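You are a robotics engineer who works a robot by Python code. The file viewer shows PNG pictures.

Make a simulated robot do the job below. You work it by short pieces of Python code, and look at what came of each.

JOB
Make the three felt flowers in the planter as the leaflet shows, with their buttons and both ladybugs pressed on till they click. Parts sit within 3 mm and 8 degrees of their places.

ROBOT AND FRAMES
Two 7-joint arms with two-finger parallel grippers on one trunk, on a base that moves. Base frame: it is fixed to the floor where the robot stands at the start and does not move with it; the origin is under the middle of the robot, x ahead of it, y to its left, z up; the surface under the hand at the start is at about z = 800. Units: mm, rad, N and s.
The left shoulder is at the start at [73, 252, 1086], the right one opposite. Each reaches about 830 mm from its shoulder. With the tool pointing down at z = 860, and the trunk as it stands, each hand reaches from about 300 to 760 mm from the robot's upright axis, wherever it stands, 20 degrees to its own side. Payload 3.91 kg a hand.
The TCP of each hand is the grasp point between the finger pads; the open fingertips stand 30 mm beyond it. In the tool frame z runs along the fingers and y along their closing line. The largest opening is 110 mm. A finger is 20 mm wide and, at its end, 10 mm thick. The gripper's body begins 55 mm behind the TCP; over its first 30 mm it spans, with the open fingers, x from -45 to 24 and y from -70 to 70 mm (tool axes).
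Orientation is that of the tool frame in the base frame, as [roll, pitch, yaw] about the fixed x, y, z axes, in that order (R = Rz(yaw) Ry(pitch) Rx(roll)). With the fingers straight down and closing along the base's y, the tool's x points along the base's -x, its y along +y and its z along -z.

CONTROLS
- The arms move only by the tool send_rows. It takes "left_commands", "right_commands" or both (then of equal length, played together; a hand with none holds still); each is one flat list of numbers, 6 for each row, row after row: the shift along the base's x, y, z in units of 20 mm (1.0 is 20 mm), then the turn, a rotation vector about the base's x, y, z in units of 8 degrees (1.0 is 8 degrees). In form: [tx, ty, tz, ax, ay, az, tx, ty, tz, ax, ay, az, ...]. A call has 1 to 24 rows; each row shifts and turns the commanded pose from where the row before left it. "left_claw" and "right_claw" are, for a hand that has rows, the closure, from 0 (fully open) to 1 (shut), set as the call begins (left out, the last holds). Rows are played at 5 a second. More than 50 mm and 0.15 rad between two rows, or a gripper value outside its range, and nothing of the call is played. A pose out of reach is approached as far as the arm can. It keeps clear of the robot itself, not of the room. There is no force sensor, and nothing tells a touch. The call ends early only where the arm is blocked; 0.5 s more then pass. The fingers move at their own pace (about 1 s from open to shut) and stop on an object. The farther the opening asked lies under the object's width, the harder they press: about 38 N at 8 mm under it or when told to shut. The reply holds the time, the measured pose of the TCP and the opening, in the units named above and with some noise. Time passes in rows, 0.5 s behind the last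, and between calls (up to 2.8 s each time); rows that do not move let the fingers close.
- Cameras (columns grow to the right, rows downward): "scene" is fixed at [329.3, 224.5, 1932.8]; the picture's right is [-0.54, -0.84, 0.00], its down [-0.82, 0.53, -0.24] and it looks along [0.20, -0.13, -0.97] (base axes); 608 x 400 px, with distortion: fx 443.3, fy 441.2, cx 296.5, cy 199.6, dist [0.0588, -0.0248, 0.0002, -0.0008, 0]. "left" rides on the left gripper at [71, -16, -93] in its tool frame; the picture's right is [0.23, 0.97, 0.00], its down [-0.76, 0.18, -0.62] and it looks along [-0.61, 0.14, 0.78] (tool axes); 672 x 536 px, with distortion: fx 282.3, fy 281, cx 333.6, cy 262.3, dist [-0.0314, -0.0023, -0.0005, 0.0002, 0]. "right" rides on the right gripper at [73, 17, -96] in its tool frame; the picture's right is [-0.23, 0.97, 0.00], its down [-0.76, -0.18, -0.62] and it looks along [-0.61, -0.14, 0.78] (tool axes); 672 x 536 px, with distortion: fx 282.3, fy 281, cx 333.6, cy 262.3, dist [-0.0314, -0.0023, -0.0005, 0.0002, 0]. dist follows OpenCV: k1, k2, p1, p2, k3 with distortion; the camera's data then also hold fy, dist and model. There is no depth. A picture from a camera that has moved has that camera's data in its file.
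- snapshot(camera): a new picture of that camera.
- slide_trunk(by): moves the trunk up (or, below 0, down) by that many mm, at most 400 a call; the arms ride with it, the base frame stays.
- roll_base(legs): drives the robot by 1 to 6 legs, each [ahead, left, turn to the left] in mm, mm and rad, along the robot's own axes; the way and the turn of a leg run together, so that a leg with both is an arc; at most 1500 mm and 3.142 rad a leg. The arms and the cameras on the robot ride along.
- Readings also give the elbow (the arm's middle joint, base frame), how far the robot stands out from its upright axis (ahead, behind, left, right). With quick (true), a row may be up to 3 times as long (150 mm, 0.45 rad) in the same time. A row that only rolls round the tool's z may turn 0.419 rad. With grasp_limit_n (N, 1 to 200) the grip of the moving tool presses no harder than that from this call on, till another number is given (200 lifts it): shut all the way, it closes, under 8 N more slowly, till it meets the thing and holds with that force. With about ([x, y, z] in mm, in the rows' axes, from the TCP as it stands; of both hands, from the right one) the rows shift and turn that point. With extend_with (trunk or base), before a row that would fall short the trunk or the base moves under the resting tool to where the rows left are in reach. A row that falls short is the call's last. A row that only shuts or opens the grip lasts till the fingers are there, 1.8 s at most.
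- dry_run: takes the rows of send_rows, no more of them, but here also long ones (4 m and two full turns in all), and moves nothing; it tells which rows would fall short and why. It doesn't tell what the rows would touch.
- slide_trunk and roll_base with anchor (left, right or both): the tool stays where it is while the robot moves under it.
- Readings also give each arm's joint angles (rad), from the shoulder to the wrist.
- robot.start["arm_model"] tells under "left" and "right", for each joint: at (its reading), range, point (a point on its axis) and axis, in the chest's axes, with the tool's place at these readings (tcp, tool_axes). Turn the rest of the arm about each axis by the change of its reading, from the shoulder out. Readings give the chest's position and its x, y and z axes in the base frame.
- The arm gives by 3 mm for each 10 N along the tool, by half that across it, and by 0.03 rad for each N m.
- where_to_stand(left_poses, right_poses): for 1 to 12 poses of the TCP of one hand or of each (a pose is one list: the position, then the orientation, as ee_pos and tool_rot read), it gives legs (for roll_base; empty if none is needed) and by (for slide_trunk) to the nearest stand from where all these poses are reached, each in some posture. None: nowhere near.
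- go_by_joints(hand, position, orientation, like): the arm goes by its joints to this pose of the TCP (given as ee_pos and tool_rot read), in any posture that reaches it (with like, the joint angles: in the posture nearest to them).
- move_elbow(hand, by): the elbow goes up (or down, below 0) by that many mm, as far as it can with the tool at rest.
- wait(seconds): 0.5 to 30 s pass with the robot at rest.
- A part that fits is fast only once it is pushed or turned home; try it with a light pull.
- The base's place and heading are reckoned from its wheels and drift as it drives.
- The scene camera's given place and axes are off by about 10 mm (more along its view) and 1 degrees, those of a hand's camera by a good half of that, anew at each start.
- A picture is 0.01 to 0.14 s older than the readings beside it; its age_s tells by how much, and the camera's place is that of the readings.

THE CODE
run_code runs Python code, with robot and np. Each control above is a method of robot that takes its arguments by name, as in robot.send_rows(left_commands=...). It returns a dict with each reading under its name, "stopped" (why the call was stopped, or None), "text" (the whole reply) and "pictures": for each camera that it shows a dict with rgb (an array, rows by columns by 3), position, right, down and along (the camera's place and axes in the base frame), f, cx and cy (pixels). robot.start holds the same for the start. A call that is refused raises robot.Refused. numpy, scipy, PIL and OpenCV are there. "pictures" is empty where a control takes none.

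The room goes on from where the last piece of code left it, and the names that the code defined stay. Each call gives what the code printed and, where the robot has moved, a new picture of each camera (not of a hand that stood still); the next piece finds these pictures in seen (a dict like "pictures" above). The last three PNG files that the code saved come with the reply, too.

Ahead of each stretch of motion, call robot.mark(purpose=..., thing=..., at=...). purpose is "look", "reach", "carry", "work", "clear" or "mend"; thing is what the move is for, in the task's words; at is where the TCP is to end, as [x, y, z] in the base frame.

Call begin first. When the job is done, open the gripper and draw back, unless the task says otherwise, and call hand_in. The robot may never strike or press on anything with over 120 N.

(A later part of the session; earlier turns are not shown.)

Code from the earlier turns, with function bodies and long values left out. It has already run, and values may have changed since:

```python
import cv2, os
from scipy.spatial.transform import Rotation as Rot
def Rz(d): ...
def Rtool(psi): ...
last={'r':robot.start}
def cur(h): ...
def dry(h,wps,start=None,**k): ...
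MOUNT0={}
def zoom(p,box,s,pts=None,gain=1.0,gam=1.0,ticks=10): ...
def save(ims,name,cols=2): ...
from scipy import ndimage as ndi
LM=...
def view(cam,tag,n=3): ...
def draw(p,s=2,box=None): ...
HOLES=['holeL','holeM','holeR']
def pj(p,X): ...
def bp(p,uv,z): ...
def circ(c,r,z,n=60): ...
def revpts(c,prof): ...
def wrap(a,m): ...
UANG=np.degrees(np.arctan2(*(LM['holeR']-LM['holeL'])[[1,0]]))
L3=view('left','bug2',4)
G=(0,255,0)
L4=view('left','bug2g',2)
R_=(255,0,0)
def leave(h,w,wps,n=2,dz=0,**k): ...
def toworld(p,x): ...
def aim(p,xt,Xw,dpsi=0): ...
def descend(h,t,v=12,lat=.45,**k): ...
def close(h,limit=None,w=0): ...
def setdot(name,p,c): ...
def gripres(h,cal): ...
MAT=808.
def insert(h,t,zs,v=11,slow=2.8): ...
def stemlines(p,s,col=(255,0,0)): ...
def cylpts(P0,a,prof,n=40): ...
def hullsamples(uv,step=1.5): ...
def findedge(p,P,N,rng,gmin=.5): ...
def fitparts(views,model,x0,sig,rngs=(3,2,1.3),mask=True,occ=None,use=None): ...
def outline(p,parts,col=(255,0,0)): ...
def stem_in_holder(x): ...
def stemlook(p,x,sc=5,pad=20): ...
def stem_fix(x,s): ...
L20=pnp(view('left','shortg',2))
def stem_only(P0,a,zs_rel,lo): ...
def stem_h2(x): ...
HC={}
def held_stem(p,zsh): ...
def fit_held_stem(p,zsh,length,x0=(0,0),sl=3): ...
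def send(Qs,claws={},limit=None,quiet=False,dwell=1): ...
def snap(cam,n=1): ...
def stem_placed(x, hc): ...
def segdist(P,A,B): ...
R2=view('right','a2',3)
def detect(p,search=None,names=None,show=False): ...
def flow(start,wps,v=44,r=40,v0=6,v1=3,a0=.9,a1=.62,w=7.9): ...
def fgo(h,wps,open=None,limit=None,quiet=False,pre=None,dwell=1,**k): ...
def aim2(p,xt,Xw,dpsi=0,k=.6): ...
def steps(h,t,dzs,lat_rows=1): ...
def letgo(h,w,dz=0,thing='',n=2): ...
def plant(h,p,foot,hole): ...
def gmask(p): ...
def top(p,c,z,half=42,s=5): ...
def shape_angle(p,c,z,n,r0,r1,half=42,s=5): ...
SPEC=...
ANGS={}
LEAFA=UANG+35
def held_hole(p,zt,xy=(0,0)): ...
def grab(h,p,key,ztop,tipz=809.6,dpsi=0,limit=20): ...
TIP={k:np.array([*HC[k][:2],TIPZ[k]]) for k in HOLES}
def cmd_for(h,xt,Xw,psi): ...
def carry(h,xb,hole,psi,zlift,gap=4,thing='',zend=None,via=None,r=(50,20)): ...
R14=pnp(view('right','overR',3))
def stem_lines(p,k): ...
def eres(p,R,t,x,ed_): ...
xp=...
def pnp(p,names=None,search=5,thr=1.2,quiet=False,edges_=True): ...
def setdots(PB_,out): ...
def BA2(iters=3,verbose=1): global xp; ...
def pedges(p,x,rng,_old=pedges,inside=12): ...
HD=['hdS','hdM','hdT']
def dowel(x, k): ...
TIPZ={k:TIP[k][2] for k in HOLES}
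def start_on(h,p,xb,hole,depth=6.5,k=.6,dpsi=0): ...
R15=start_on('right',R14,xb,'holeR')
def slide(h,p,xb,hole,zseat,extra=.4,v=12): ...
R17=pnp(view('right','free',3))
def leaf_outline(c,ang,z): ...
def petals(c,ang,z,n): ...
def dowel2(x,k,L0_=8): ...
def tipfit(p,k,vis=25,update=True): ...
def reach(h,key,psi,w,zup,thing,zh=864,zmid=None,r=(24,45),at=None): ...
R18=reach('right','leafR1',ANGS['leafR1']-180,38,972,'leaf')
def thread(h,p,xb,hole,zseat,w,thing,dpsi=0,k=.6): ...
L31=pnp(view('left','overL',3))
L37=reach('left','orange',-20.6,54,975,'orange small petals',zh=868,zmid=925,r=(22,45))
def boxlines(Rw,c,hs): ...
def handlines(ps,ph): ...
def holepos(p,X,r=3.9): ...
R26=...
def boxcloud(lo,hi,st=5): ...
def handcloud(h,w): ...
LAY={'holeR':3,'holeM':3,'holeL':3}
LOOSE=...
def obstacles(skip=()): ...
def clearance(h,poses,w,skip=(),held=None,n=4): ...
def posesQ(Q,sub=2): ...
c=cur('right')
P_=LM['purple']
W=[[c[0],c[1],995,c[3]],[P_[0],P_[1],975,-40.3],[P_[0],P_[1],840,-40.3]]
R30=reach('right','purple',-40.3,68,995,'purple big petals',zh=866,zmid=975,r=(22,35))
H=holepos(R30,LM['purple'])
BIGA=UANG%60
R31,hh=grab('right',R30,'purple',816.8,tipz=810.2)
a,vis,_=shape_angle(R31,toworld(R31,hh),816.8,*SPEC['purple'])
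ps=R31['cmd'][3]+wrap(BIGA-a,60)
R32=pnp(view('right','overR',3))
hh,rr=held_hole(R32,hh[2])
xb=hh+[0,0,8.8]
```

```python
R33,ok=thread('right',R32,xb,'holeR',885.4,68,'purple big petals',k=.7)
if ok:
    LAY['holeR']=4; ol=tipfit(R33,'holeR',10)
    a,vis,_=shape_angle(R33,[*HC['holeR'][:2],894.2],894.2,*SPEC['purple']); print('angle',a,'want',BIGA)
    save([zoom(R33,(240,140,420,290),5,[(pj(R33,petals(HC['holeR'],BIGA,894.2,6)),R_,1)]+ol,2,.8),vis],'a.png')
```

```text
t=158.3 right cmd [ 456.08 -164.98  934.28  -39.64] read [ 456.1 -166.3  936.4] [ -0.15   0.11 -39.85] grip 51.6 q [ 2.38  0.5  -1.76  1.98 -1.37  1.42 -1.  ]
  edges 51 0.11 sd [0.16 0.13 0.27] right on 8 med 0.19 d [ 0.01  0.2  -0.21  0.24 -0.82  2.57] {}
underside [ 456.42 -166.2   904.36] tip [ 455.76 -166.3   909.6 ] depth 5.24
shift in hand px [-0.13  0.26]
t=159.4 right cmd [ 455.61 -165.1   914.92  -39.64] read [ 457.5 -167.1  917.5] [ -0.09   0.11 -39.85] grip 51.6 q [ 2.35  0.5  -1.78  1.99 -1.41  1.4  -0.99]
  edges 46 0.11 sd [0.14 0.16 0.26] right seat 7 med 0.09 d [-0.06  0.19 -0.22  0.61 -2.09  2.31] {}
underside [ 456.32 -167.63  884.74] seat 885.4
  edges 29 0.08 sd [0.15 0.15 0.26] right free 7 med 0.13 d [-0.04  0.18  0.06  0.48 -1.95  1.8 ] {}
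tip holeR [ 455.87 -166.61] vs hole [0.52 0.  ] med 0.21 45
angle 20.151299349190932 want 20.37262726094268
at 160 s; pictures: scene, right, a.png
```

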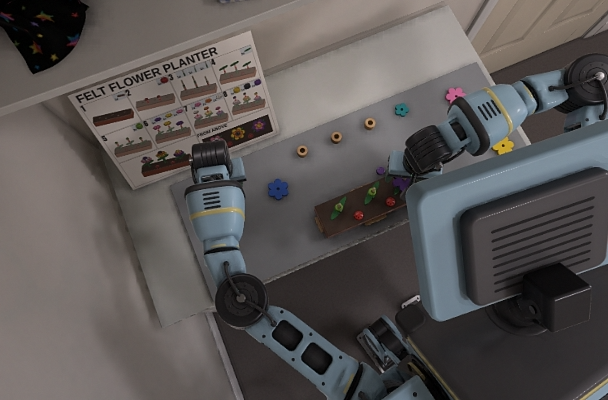

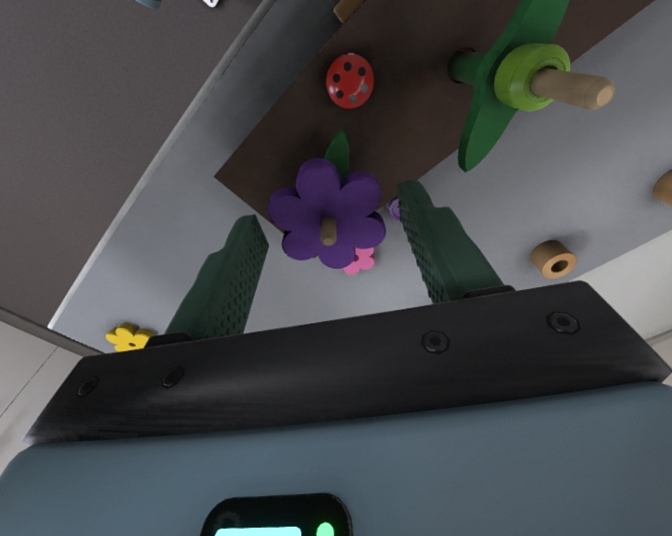

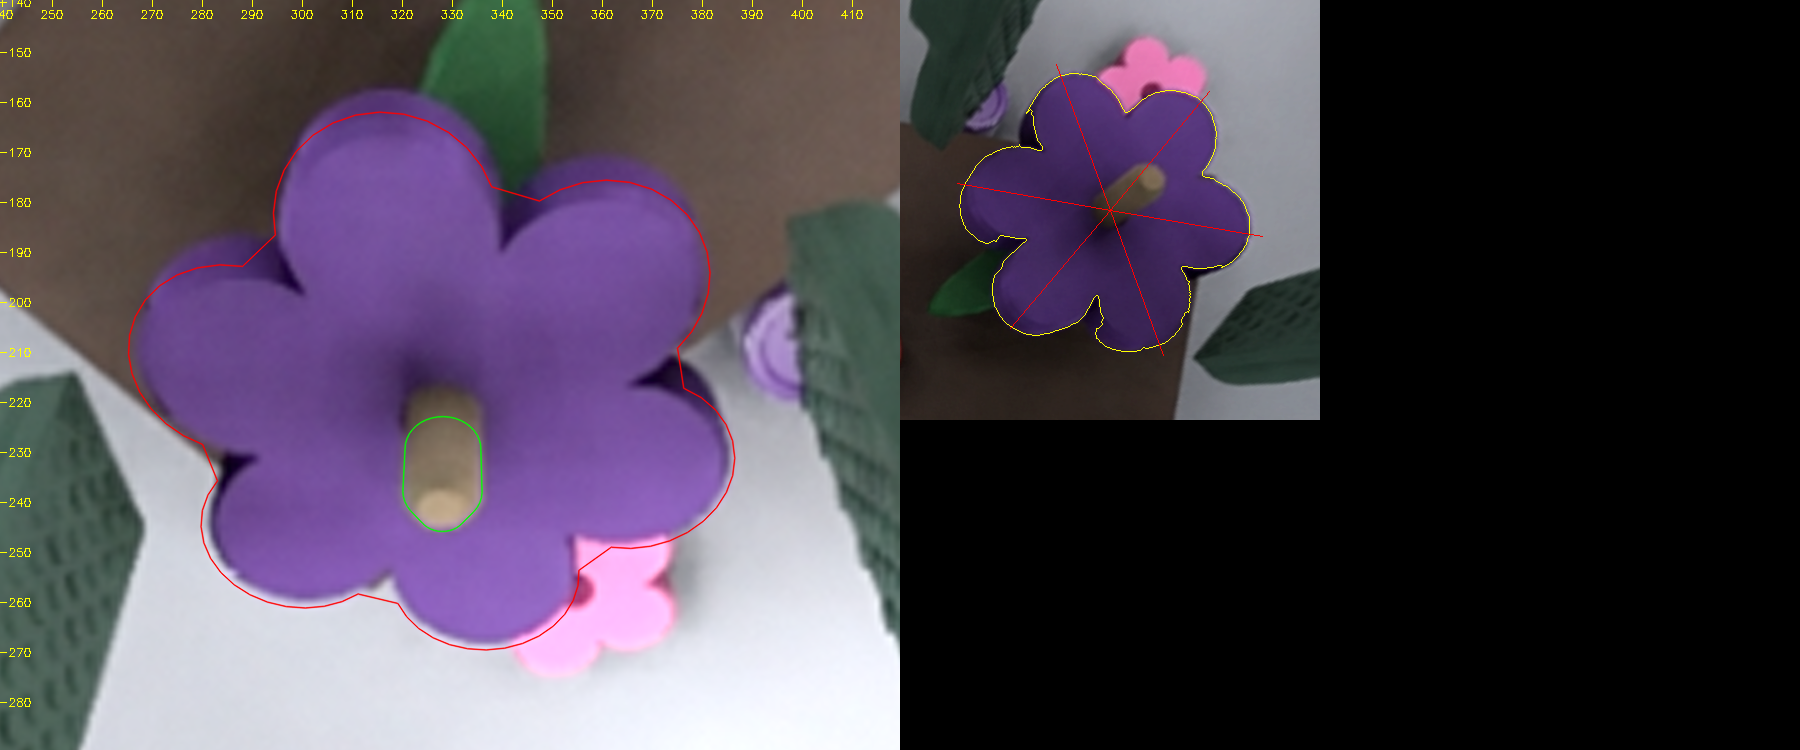

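```python
R34=reach('right','yellow',-51.7,68,965,'yellow big petals',zh=866,zmid=925,r=(20,40))
H=holepos(R34,LM['yellow']); a,vis,_=shape_angle(R34,H[0],816.3,*SPEC['yellow']); print(H,a,toworld(R34,[0,0,30]))
assert np.linalg.norm(H[0]-LM['yellow'])<1.5 and abs(a-8.3)<2
R35,hh=grab('right',R34,'yellow',816.4,tipz=810.2); LOOSE.pop('yellow')
a,vis,_=shape_angle(R35,toworld(R35,hh),816.4,*SPEC['yellow']); print('angle',a)
xb=hh+[0,0,8.2]; ps=R35['cmd'][3]+wrap(BIGA-a,60); print(ps)
save([zoom(R35,(240,140,420,290),5,[(pj(R35,petals(toworld(R35,hh),a,816.4,6)),G,1)],1.7,.8),vis],'a.png')
assert 46<last['r']['right_grip_width']<58 and abs(hh[1])<1
c=cur('right'); print(clearance('right',posesQ(flow(c,[[c[0],c[1],965,c[3]],[470.5,-80,998,ps],[470.5,-80,945,ps]],r=[70,20])),54,skip=['holeM'],held=29.3))
```

```text
t=163.3 right cmd [ 398.   -470.41  866.    -51.7 ] read [ 398.4 -472.9  867.8] [ -0.21   0.23 -51.31] grip 67.7 q [ 2.29  1.47 -1.86  2.23 -1.62  1.47 -1.49]
  edges 0  sd [0.28 0.51 1.12] right yellow 1 med 0.02 d [ 0.06  0.31  0.39 -0.4  -1.84  1.48] {}
(array([ 398.03, -471.16,  816.34]), np.float64(3.9089697071907095), np.float64(0.028806104229195606)) 8.13763784490658 [ 397.43 -472.23  837.48]
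t=165.6 right cmd [ 398.43 -469.82  839.23  -51.7 ] read [ 398.7 -470.8  840.1] [ -0.15   0.23 -51.49] grip 51.7 q [ 2.22  1.46 -1.89  2.22 -1.68  1.4  -1.48]
  edges 0  sd [1. 1. 1.] right yellowheld 0 med None d [ 0.09  0.26  0.21  0.27 -0.98  0.87] {}
held hole (tool) [-0.6  -0.28 23.7 ] r 3.93 tips z 810.1
angle 8.164632807139588
-39.492005546196914
[(('finger', 'holeR big'), 31.0), (('held', 'holeR big'), 35.7), (('finger', 'holeL leaf'), 38.9), (('finger', 'holeL dowel'), 43.7)]
at 166 s; pictures: scene, right, a.png
```

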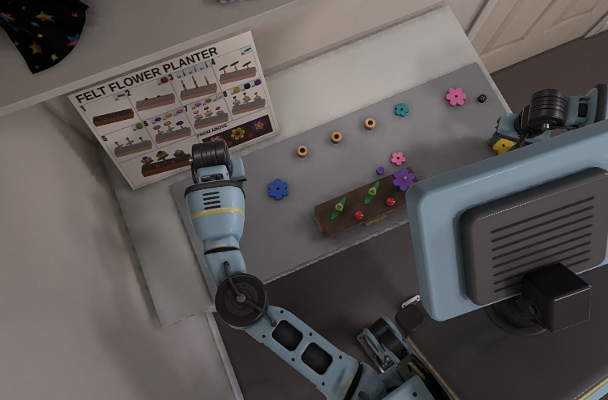

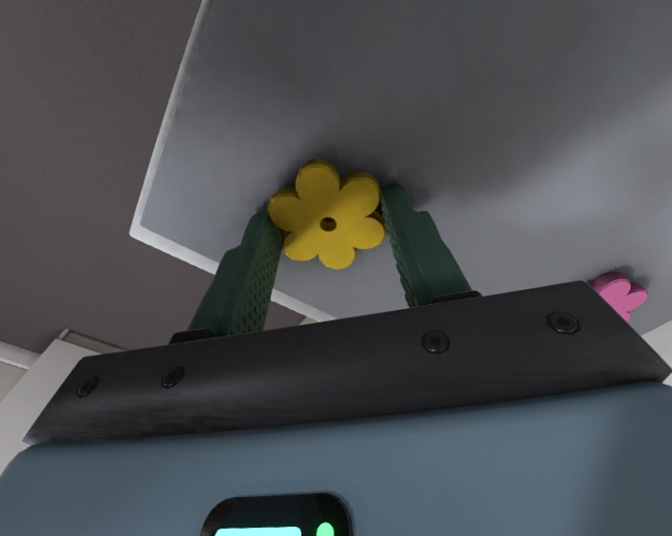

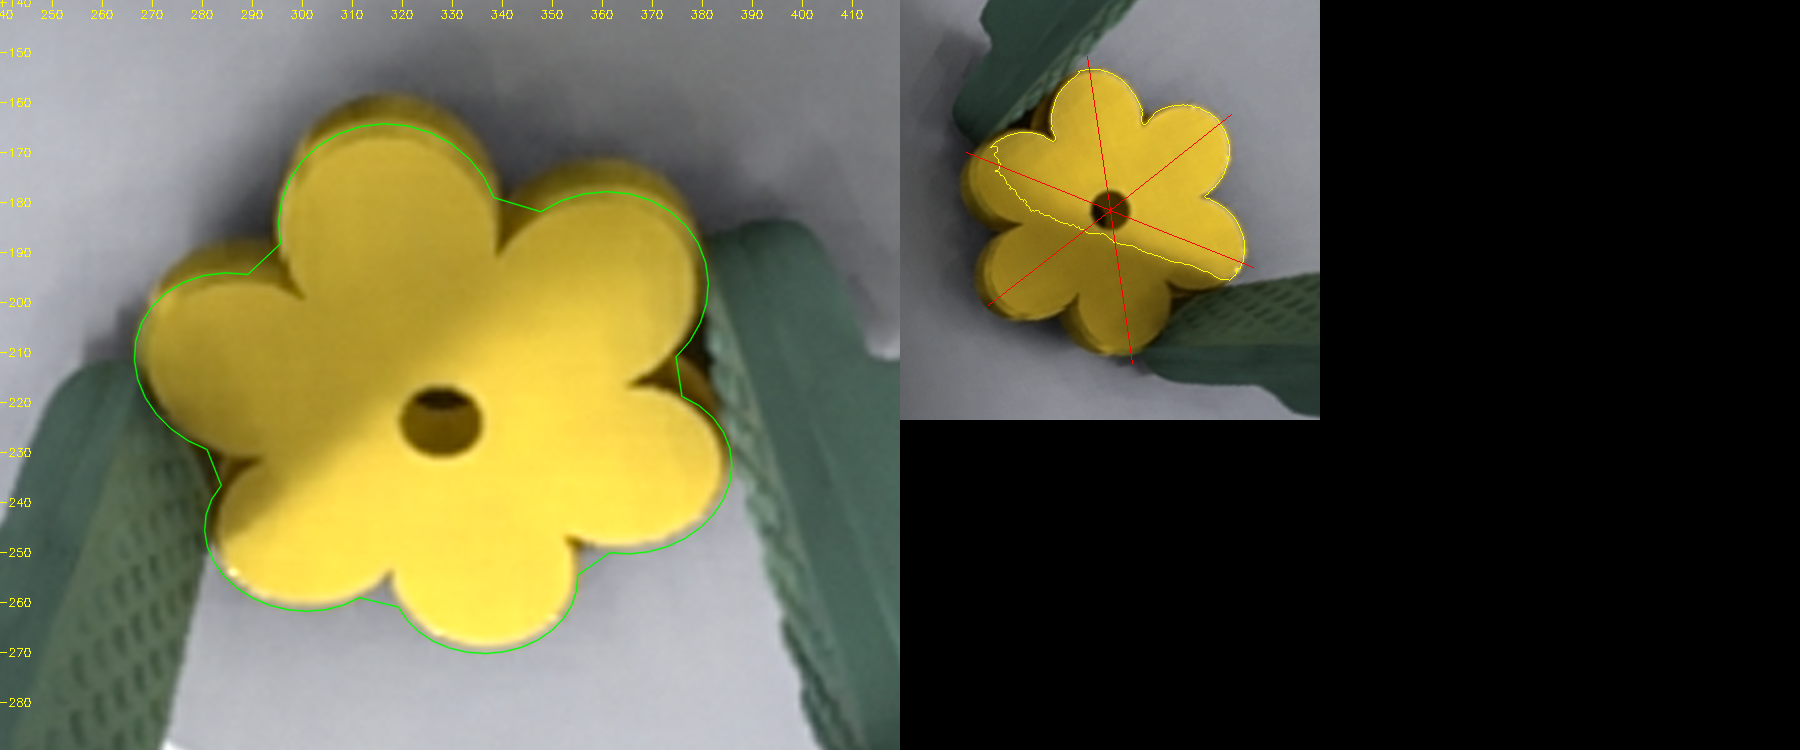

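```python
carry('right',xb,'holeM',ps,965,thing='yellow big petals',zend=945,r=(70,20))
R36=pnp(view('right','overM',3)); hh,rr=held_hole(R36,hh[2]); xb=hh+[0,0,8.2]; e=toworld(R36,xb)-TIP['holeM']; print(e,hh,rr)
assert np.linalg.norm(e[:2])<3 and 1<e[2]<8 and len(R36['obs'])>5
R37,ok=thread('right',R36,xb,'holeM',913.5,68,'yellow big petals',k=.7)
if ok:
    LAY['holeM']=4; ol=tipfit(R37,'holeM',10)
    a,vis,_=shape_angle(R37,[*HC['holeM'][:2],921.6],921.6,*SPEC['purple']); print('angle',a,'want',BIGA)
    save([zoom(R37,(240,140,420,290),5,[(pj(R37,petals(HC['holeM'],BIGA,921.6,6)),R_,1)]+ol,1.5,.8),vis],'a.png')
```

```text
t=169.1 right cmd [470.37 -78.91 973.3  -39.49] read [469.8 -80.6 975.5] [ -0.15   0.   -39.57] grip 51.6 q [ 2.44  0.24 -1.71  1.74 -1.26  1.47 -0.99]
  edges 42 0.1 sd [0.2  0.21 0.21] right overM 13 med 0.12 d [-0.15  0.11 -0.06 -0.07 -0.77  3.38] {}
[-0.1  -0.24  7.18] [-0.62 -0.25 23.7 ] 3.939705337706233
t=170.4 right cmd [470.44 -78.72 959.62 -39.49] read [470.2 -80.  961.1] [ -0.15   0.   -39.57] grip 51.6 q [ 2.42  0.23 -1.72  1.74 -1.28  1.45 -0.98]
  edges 41 0.09 sd [0.18 0.2  0.19] right on 13 med 0.09 d [-0.17  0.11 -0.08  0.77 -0.71  2.09] {}
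underside [471.47 -80.11 929.81] tip [470.66 -80.11 937.6 ] depth 7.79
shift in hand px [0.01 0.6 ]
t=171.5 right cmd [469.89 -78.69 942.91 -39.49] read [470.1 -79.1 944.6] [ -0.26  -0.   -39.57] grip 51.6 q [ 2.4   0.23 -1.74  1.75 -1.31  1.43 -0.97]
  edges 37 0.12 sd [0.15 0.15 0.17] right seat 13 med 0.12 d [-0.2   0.15 -0.13  0.64 -0.65  1.94] {}
underside [470.76 -80.03 912.95] seat 913.5
  edges 43 0.09 sd [0.15 0.14 0.17] right free 13 med 0.12 d [-0.2   0.16 -0.11  0.72 -0.44  0.76] {}
tip holeM [470.69 -79.92] vs hole [ 0.49 -0.06] med 0.14 44
angle 20.52283641143028 want 20.37262726094268
at 172 s; pictures: scene, right, a.png
```

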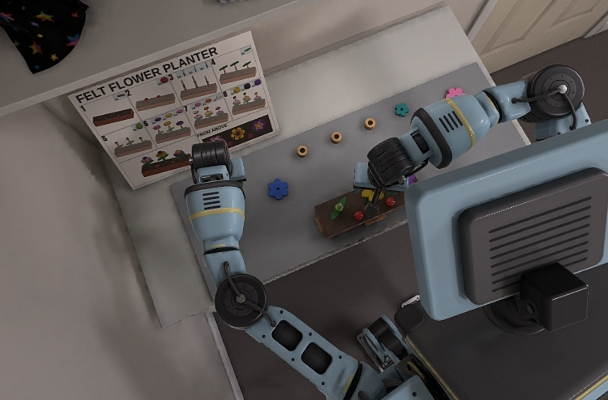

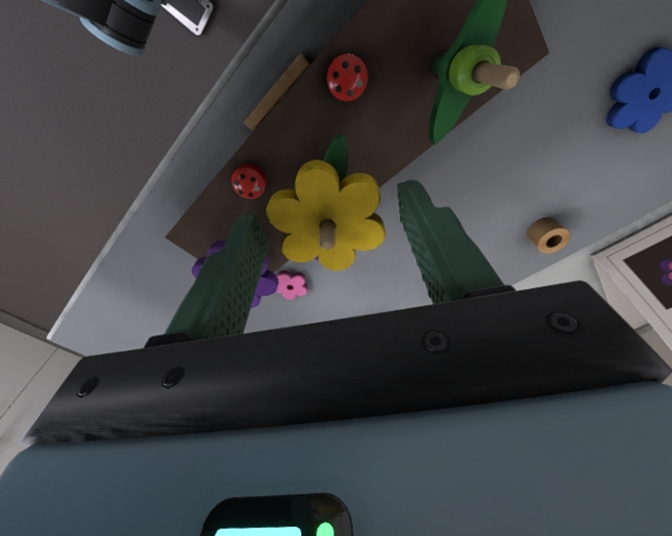

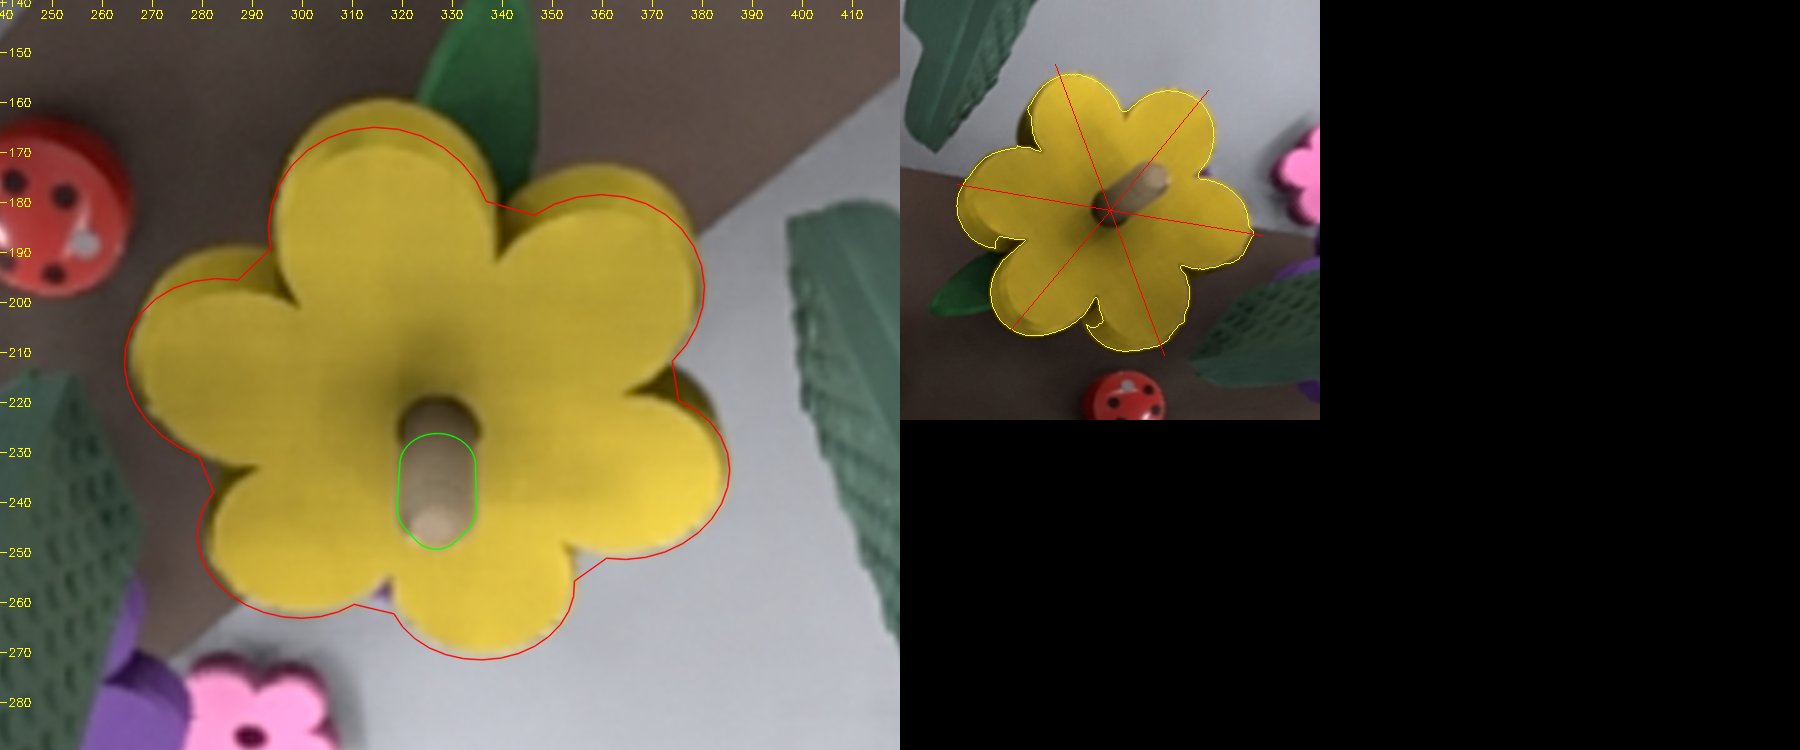

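```python
tipfit(R37,'holeL',18)
print(clearance('right',[(Rtool(-60),np.array([580.4,-457.2,840]))],68,skip=['pink']))
R38=reach('right','pink',-60,68,995,'pink big petals',zh=866,zmid=930,r=(20,45))
H=holepos(R38,LM['pink']); a,vis,_=shape_angle(R38,H[0],816.3,*SPEC['pink']); print(H,a,toworld(R38,[0,0,30]))
assert np.linalg.norm(H[0]-LM['pink'])<1.5 and abs(a)<2
R39,hh=grab('right',R38,'pink',816.4,tipz=810.2); LOOSE.pop('pink')
a,vis,_=shape_angle(R39,toworld(R39,hh),816.4,*SPEC['pink']); print('angle',a)
xb=hh+[0,0,8.2]; ps=R39['cmd'][3]+wrap(BIGA-a,60); print(ps)
save([zoom(R39,(240,140,420,290),5,[(pj(R39,petals(toworld(R39,hh),a,816.4,6)),G,1)],1.5,.8),vis],'a.png')
c=cur('right'); W=[[c[0],c[1],985,c[3]],[485,7,995,ps],[485,7,931,ps]]
print(clearance('right',posesQ(flow(c,W,r=[80,25])),66,skip=['holeL'],held=29.3)); print(dry('right',W))
```

```text
tip holeL [485.24   7.13] vs hole [0.12 0.06] med 0.21 71
[(('finger', 'blkB'), 14.8), (('body', 'blkB'), 77.0), (('finger', 'teal'), 92.6), (('body', 'teal'), 106.1)]
t=175.7 right cmd [ 580.45 -456.6   866.    -60.  ] read [ 579.5 -457.5  866.6] [ -0.32   0.17 -59.74] grip 67.5 q [ 2.28  0.96 -1.9   1.53 -1.46  1.39 -1.55]
  edges 0  sd [0.22 0.54 1.13] right pink 1 med 0.02 d [-0.02  0.36  0.26 -0.16 -2.39  0.89] {}
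(array([ 580.47, -457.33,  816.57]), np.float64(3.8827325998634192), np.float64(0.010755868145650993)) -0.22426973290474783 [ 580.1  -459.    836.89]
t=177.9 right cmd [ 580.78 -455.74  839.58  -60.  ] read [ 581.3 -457.8  840.4] [ -0.26   0.17 -59.74] grip 51.5 q [ 2.23  0.95 -1.91  1.51 -1.48  1.34 -1.56]
  edges 0  sd [1. 1. 1.] right pinkheld 0 med None d [ 0.02  0.31  0.26  0.52 -2.06  0.82] {}
held hole (tool) [ 1.22 -0.26 24.  ] r 3.89 tips z 810.4
angle 1.541710592687762
-41.169083331745085
[(('finger', 'holeM big'), 13.2), (('finger', 'blkB'), 15.9), (('finger', 'holeM leaf'), 17.7), (('held', 'holeM dowel'), 24.7)]
every row is in reach
at 178 s; pictures: scene, right, a.png
```

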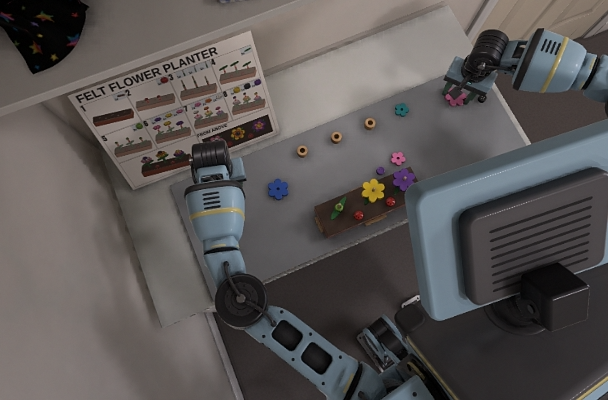

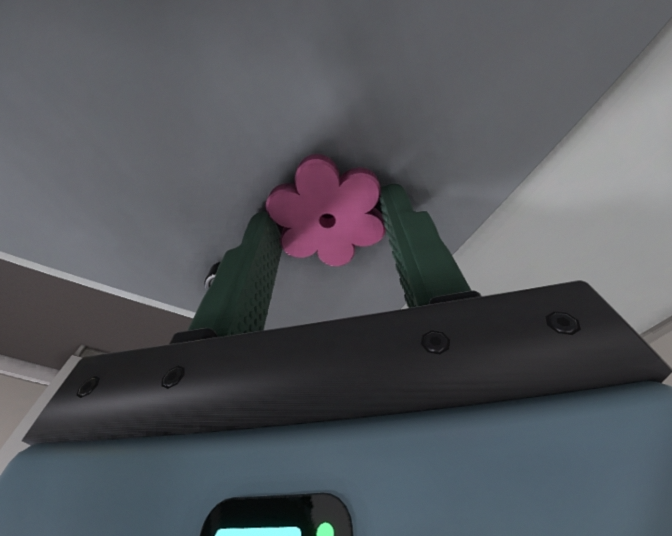

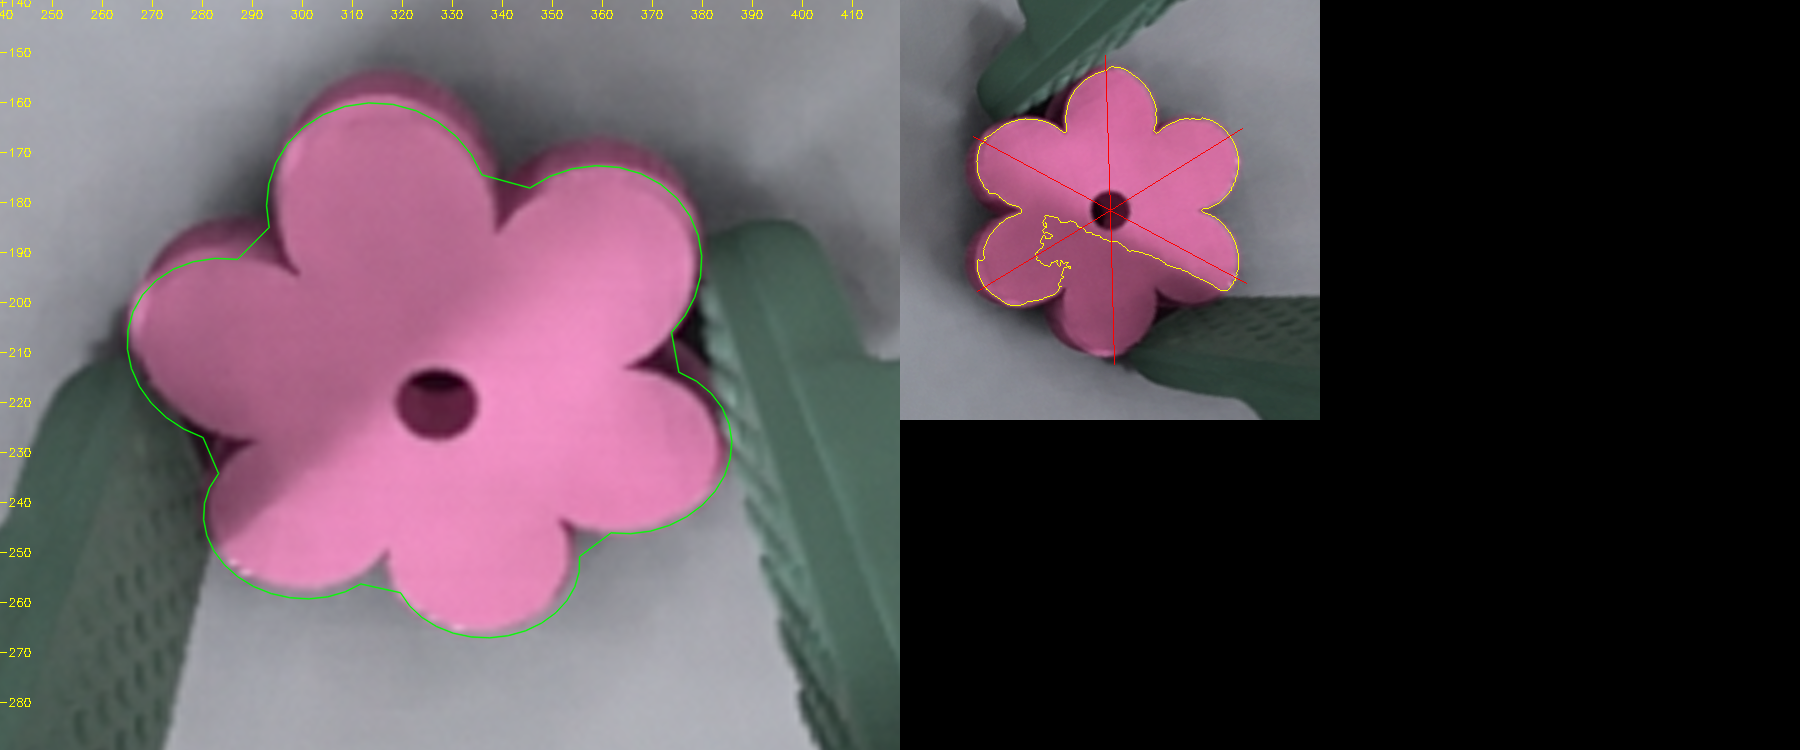

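```python
ps=-39.75
carry('right',xb,'holeL',ps,992,thing='pink big petals',zend=931,r=(80,25))
R40=pnp(view('right','overL',3)); hh,rr=held_hole(R40,hh[2]); xb=hh+[0,0,8.2]; e=toworld(R40,xb)-TIP['holeL']; print(e,hh,rr)
assert np.linalg.norm(e[:2])<3 and 1<e[2]<8.5 and len(R40['obs'])>4
R41,ok=thread('right',R40,xb,'holeL',899.5,64,'pink big petals',k=.7)
if ok:
    LAY['holeL']=4; ol=tipfit(R41,'holeL',10)
    a,vis,_=shape_angle(R41,[*HC['holeL'][:2],907.6],907.6,*SPEC['purple']); print('angle',a,'want',BIGA)
    save([zoom(R41,(240,140,420,290),5,[(pj(R41,petals(HC['holeL'],BIGA,907.6,6)),R_,1)]+ol,1.5,.8),vis],'a.png')
```

```text
t=181.9 right cmd [486.34   7.15 959.6  -39.75] read [484.8   6.7 960.8] [  0.03  -0.06 -40.03] grip 51.5 q [ 2.38 -0.03 -1.71  1.44 -1.28  1.47 -1.01]
  edges 17 0.1 sd [0.26 0.27 0.24] right overL 8 med 0.15 d [-0.05 -0.05 -0.27 -0.79 -0.25  1.62] {}
[-0.77  0.4   5.42] [ 1.27 -0.21 24.  ] 3.908237819393804
t=183.2 right cmd [486.87   6.85 947.68 -39.75] read [487.7   6.9 949.6] [  0.03  -0.06 -40.03] grip 51.5 q [ 2.36 -0.03 -1.72  1.44 -1.29  1.45 -1.01]
  edges 74 0.12 sd [0.23 0.24 0.2 ] right on 9 med 0.16 d [-0.05 -0.03 -0.28  0.25 -0.63  2.37] {'dotL0': [-0.2, -0.8]}
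underside [486.03   6.85 917.85] tip [485.24   7.13 923.6 ] depth 5.75
shift in hand px [-0.08  0.12]
t=184.6 right cmd [486.38   7.01 928.94 -39.75] read [485.8   5.7 930.2] [ -0.03  -0.06 -39.63] grip 51.5 q [ 2.33 -0.03 -1.74  1.46 -1.32  1.42 -1.01]
  edges 61 0.13 sd [0.19 0.21 0.19] right seat 7 med 0.17 d [-0.05 -0.03  0.21 -0.18 -1.11  2.15] {}
underside [485.11   6.51 898.88] seat 899.5
  edges 21 0.1 sd [0.21 0.23 0.2 ] right free 7 med 0.14 d [-0.06 -0.04  0.23 -0.35 -1.15  1.75] {}
tip holeL [484.81   6.73] vs hole [-0.31 -0.33] med 0.12 43
angle 20.136760643630385 want 20.37262726094268
at 185 s; pictures: scene, right, a.png
```

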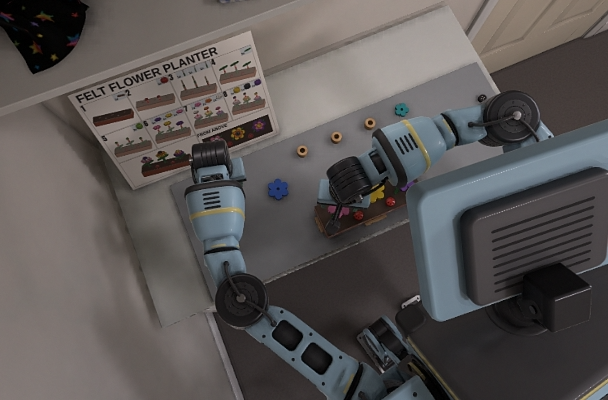

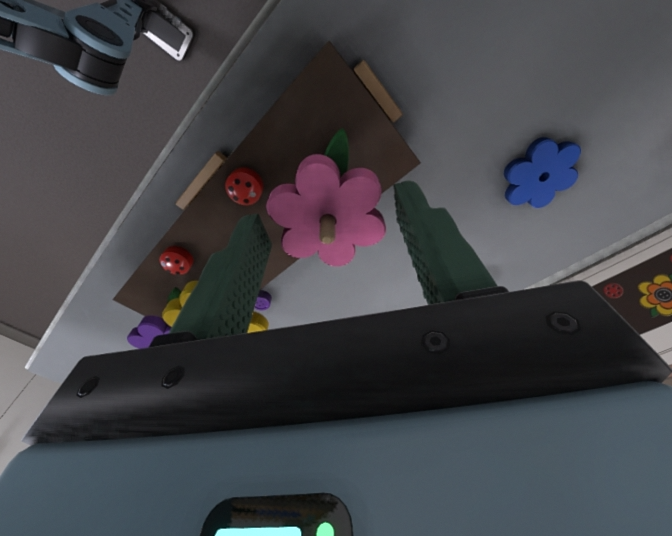

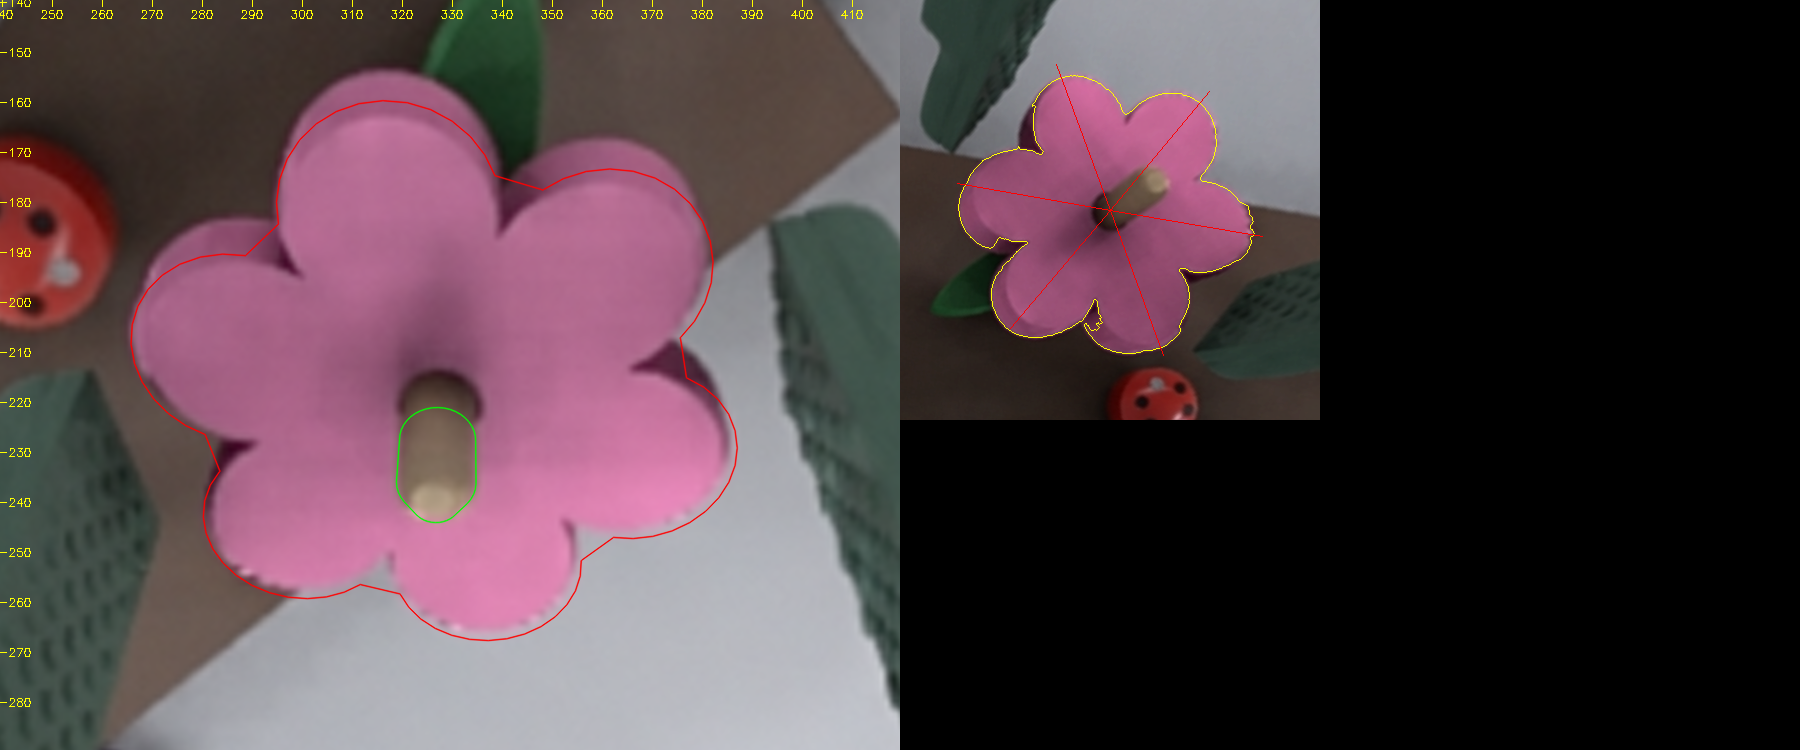

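```python
def btnfit(views,c0,zb=MAT):
    x,e,n=fitparts(views,lambda x:[revpts(x,[(x[2],zb),(x[2],x[3]-.6),(x[2]-.6,x[3])])],[c0[0],c0[1],10,818.5],[5,5,.5,2],rngs=(5,2.5,1.3)); return x,e,n
print('purB',bp(R15,[(412,165)],818), bp(R14,[(409.5,160)],818)); print('blk',bp(R18,[(546,190)],818),bp(R2,[(122,154)],818))
pb=btnfit([R2,R14,R15,R30,R17],bp(R14,[(409.5,160)],818)[0]); print(pb)
bb=btnfit([R18,R2,R26],bp(R18,[(546,190)],818)[0]); print(bb)
yb=btnfit([L37,L3,L4,L20],[693.9,257.6]); print(yb)
BT={'purB':pb[0],'blkB':bb[0],'yelB':yb[0]}
for k in BT: LOOSE[k]=(BT[k][:2],10,818.5)
def btnangle(p,c,z,rr=3.4):
    g=ndi.gaussian_filter(np.log(p['f32'].sum(2)+20),.5); best=None; a=np.radians(np.arange(0,360,3.))
    for dx in np.arange(-1.5,1.6,.25):
        for dy in np.arange(-1.5,1.6,.25):
            uv=pj(p,np.c_[c[0]+dx+rr*np.cos(a),c[1]+dy+rr*np.sin(a),0*a+z]); v=ndi.map_coordinates(g,[uv[:,1],uv[:,0]],order=1); hm=(v*np.exp(4j*a)).mean()
            if best is None or abs(hm)>abs(best[0]): best=(hm,dx,dy)
    return best
ims=[]
for k,p,sg in (('purB',R15,-1),('blkB',R18,1),('yelB',L37,-1)):
    hm,dx,dy=btnangle(p,BT[k],818.3); an=np.degrees(np.angle(hm*sg))/4; print(k,an,dx,dy); ANGS[k]=an
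    im=np.ascontiguousarray(np.clip(top(p,BT[k],818.3,14,14)*1.6,0,255).astype(np.uint8))
    for j in range(4):
        a=np.radians(an+90*j); cv2.circle(im,(int((14-dy-3.4*np.sin(a))*14),int((14-dx-3.4*np.cos(a))*14)),3,(255,0,0),-1)
    ims.append(im)
# leaflet's top view, from the closest picture
ims.append(np.ascontiguousarray(zoom(L31,(535,255,660,335),6,None,1.5,.9,0)[::-1,::-1]))
save(ims,'a.png',2)
def Rtilt(psi,tau): return Rtool(psi)@Rot.from_euler('y',tau,degrees=True).as_matrix()
def tpose(c,ztip,psi,tau):
    R=Rtilt(psi,tau); return R,np.array([c[0],c[1],ztip])-R@[0,0,30]
print('tilt check',Rtilt(0,15)[:,2])
for ps in (26.7,-9.3,-45.3,-153.3,-189.3):
    for tau in (0,10,18):
        print('pinkS',ps,tau,clearance('right',[tpose(LM['pinkS'],810+dz,ps,tau) for dz in (0,15,30,50)],50,skip=['pinkS'],n=3))
```

```text
purB [[ 516.68 -157.07  818.  ]] [[ 518.   -158.68  818.  ]]
blk [[ 536.74 -513.1   818.  ]] [[ 538.13 -512.66  818.  ]]
(array([ 517.59, -157.13,    8.73,  817.97]), np.float64(0.322927218407159), 224)
(array([ 536.79, -513.57,   10.29,  818.51]), np.float64(0.17680237047630953), 192)
(array([693.75, 257.66,  10.25, 818.98]), np.float64(0.19634534162754136), 240)
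purB 16.952645985209823 0.5 -1.5
blkB -13.850582656821313 0.0 0.5
yelB -6.270708839579765 0.0 0.0
tilt check [-0.26  0.   -0.97]
pinkS 26.7 0 [(('body', 'holeR big'), 1.4), (('finger', 'planter'), 4.9), (('finger', 'holeR big'), 7.7)]
pinkS 26.7 10 [(('body', 'holeR big'), 4.3), (('finger', 'planter'), 7.8), (('finger', 'purB'), 11.3)]
pinkS 26.7 18 [(('finger', 'purB'), 8.7), (('finger', 'planter'), 10.3), (('body', 'holeR big'), 11.2)]
pinkS -9.3 0 [(('finger', 'purB'), 13.3), (('camera', 'holeR dowel'), 16.4), (('body', 'holeR big'), 19.9)]
pinkS -9.3 10 [(('finger', 'purB'), 14.8), (('finger', 'planter'), 29.1), (('camera', 'holeR dowel'), 30.6)]
pinkS -9.3 18 [(('finger', 'purB'), 14.9), (('finger', 'planter'), 29.5), (('finger', 'holeR big'), 39.7)]
pinkS -45.3 0 [(('finger', 'planter'), 16.7), (('camera', 'holeR dowel'), 19.8), (('finger', 'purB'), 26.2)]
pinkS -45.3 10 [(('finger', 'planter'), 17.9), (('finger', 'purB'), 26.3), (('camera', 'holeR dowel'), 35.5)]
pinkS -45.3 18 [(('finger', 'planter'), 18.2), (('finger', 'purB'), 26.7), (('finger', 'holeR leaf'), 41.2)]
pinkS -153.3 0 [(('body', 'holeR big'), 1.4), (('body', 'holeR dowel'), 2.0), (('finger', 'planter'), 4.9)]
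pinkS -153.3 10 [(('finger', 'planter'), 0.0), (('body', 'holeR big'), 0.0), (('finger', 'holeR big'), 0.6)]
pinkS -153.3 18 [(('finger', 'holeR leaf'), 0.0), (('finger', 'holeR big'), 0.0), (('finger', 'planter'), 0.0)]
pinkS -189.3 0 [(('body', 'holeR big'), 1.4), (('finger', 'purB'), 13.3), (('body', 'holeR dowel'), 21.4)]
pinkS -189.3 10 [(('body', 'holeR big'), 0.0), (('body', 'holeR dowel'), 4.1), (('body', 'holeR bead'), 5.1)]
pinkS -189.3 18 [(('body', 'holeR dowel'), 0.0), (('body', 'holeR bead'), 0.0), (('body', 'holeR big'), 0.0)]
at 185 s; pictures: a.png
```

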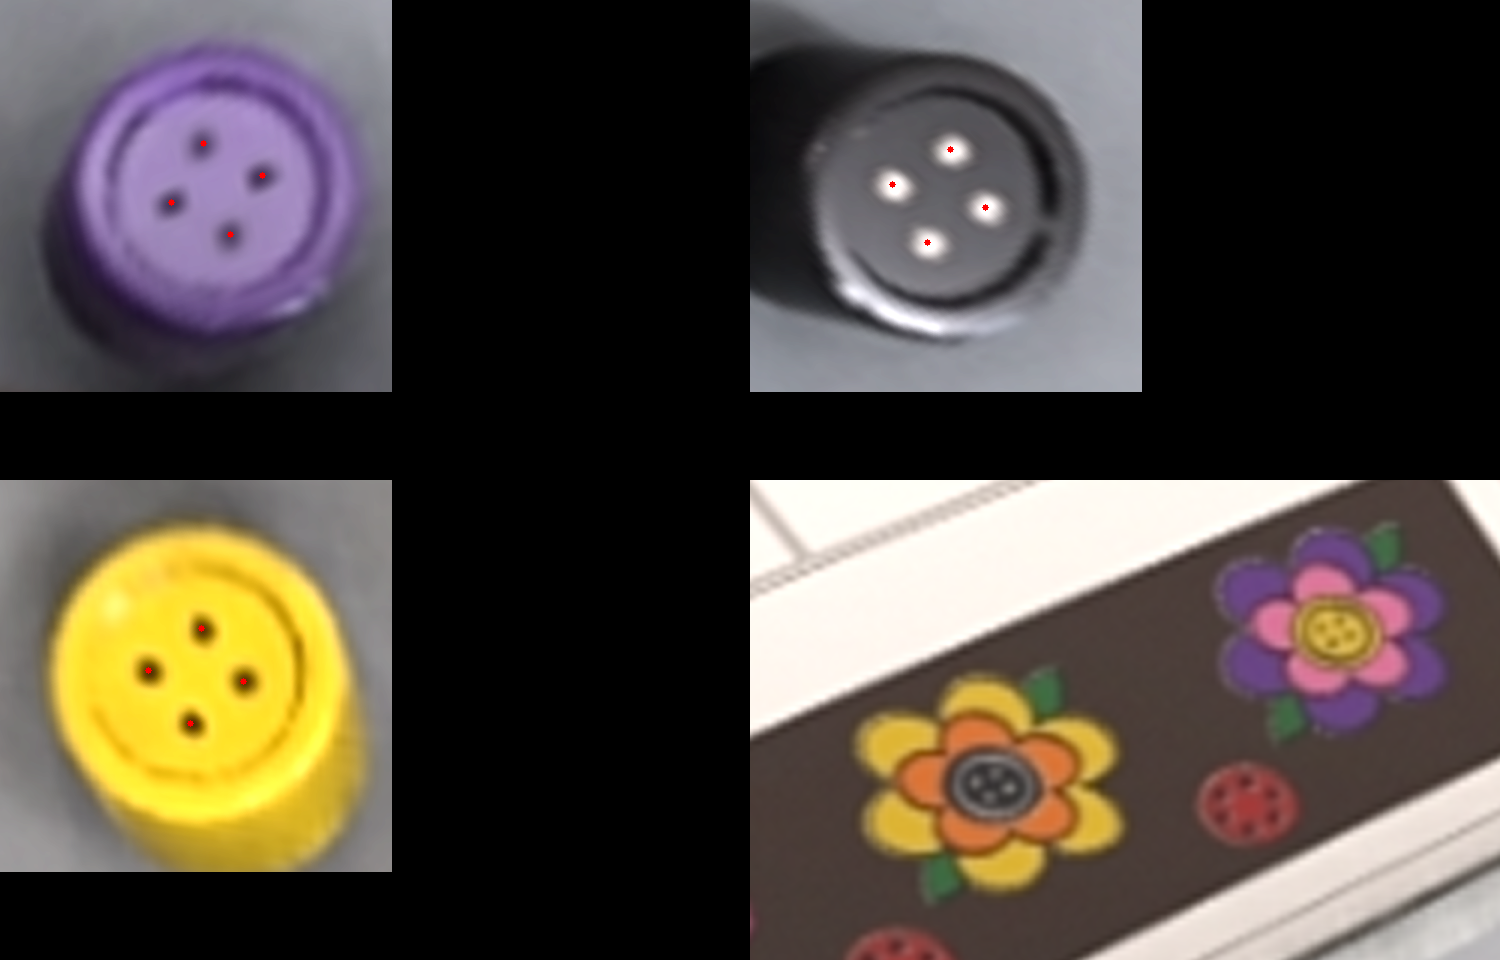

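```python
import inspect
print(LOOSE, BT, LM['pinkS'], TIP)
s=snap('scene',2); r_=snap('right',2); l_=snap('left',2)
from PIL import Image
Image.fromarray(s['rgb']).resize((1216,800),Image.LANCZOS).save('s.png'); Image.fromarray(r_['rgb']).resize((1008,804),Image.LANCZOS).save('r.png'); Image.fromarray(l_['rgb']).resize((1008,804),Image.LANCZOS).save('l.png')
```

```text
{'blue': (array([624.1 ,  96.75]), 29.3, 816.0), 'teal': (array([ 630.59, -310.33]), 20.3, 816.0), 'orange': (array([695.77, 203.87]), 20.3, 816.0), 'white': (array([537.5 , 288.23]), 20.3, 816.0), 'pinkS': (array([ 521.1 , -218.07]), 20.3, 816.0), 'hdS': (array([675.95, -13.7 ]), 14, 828.0), 'hdM': (array([ 659.15, -112.18]), 14, 828.0), 'hdT': (array([ 642.31, -210.77]), 14, 828.0), 'yelB': (array([693.75, 257.66]), 10, 818.5), 'purB': (array([ 517.59, -157.13]), 10, 818.5), 'blkB': (array([ 536.79, -513.57]), 10, 818.5)} {'purB': array([ 517.59, -157.13,    8.73,  817.97]), 'blkB': array([ 536.79, -513.57,   10.29,  818.51]), 'yelB': array([693.75, 257.66,  10.25, 818.98])} [ 521.1  -218.07  816.04] {'holeL': array([484.81,   6.73, 923.6 ]), 'holeM': array([470.69, -79.92, 937.6 ]), 'holeR': array([ 455.87, -166.61,  909.6 ])}
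at 185 s; pictures: s.png, r.png, l.png
```

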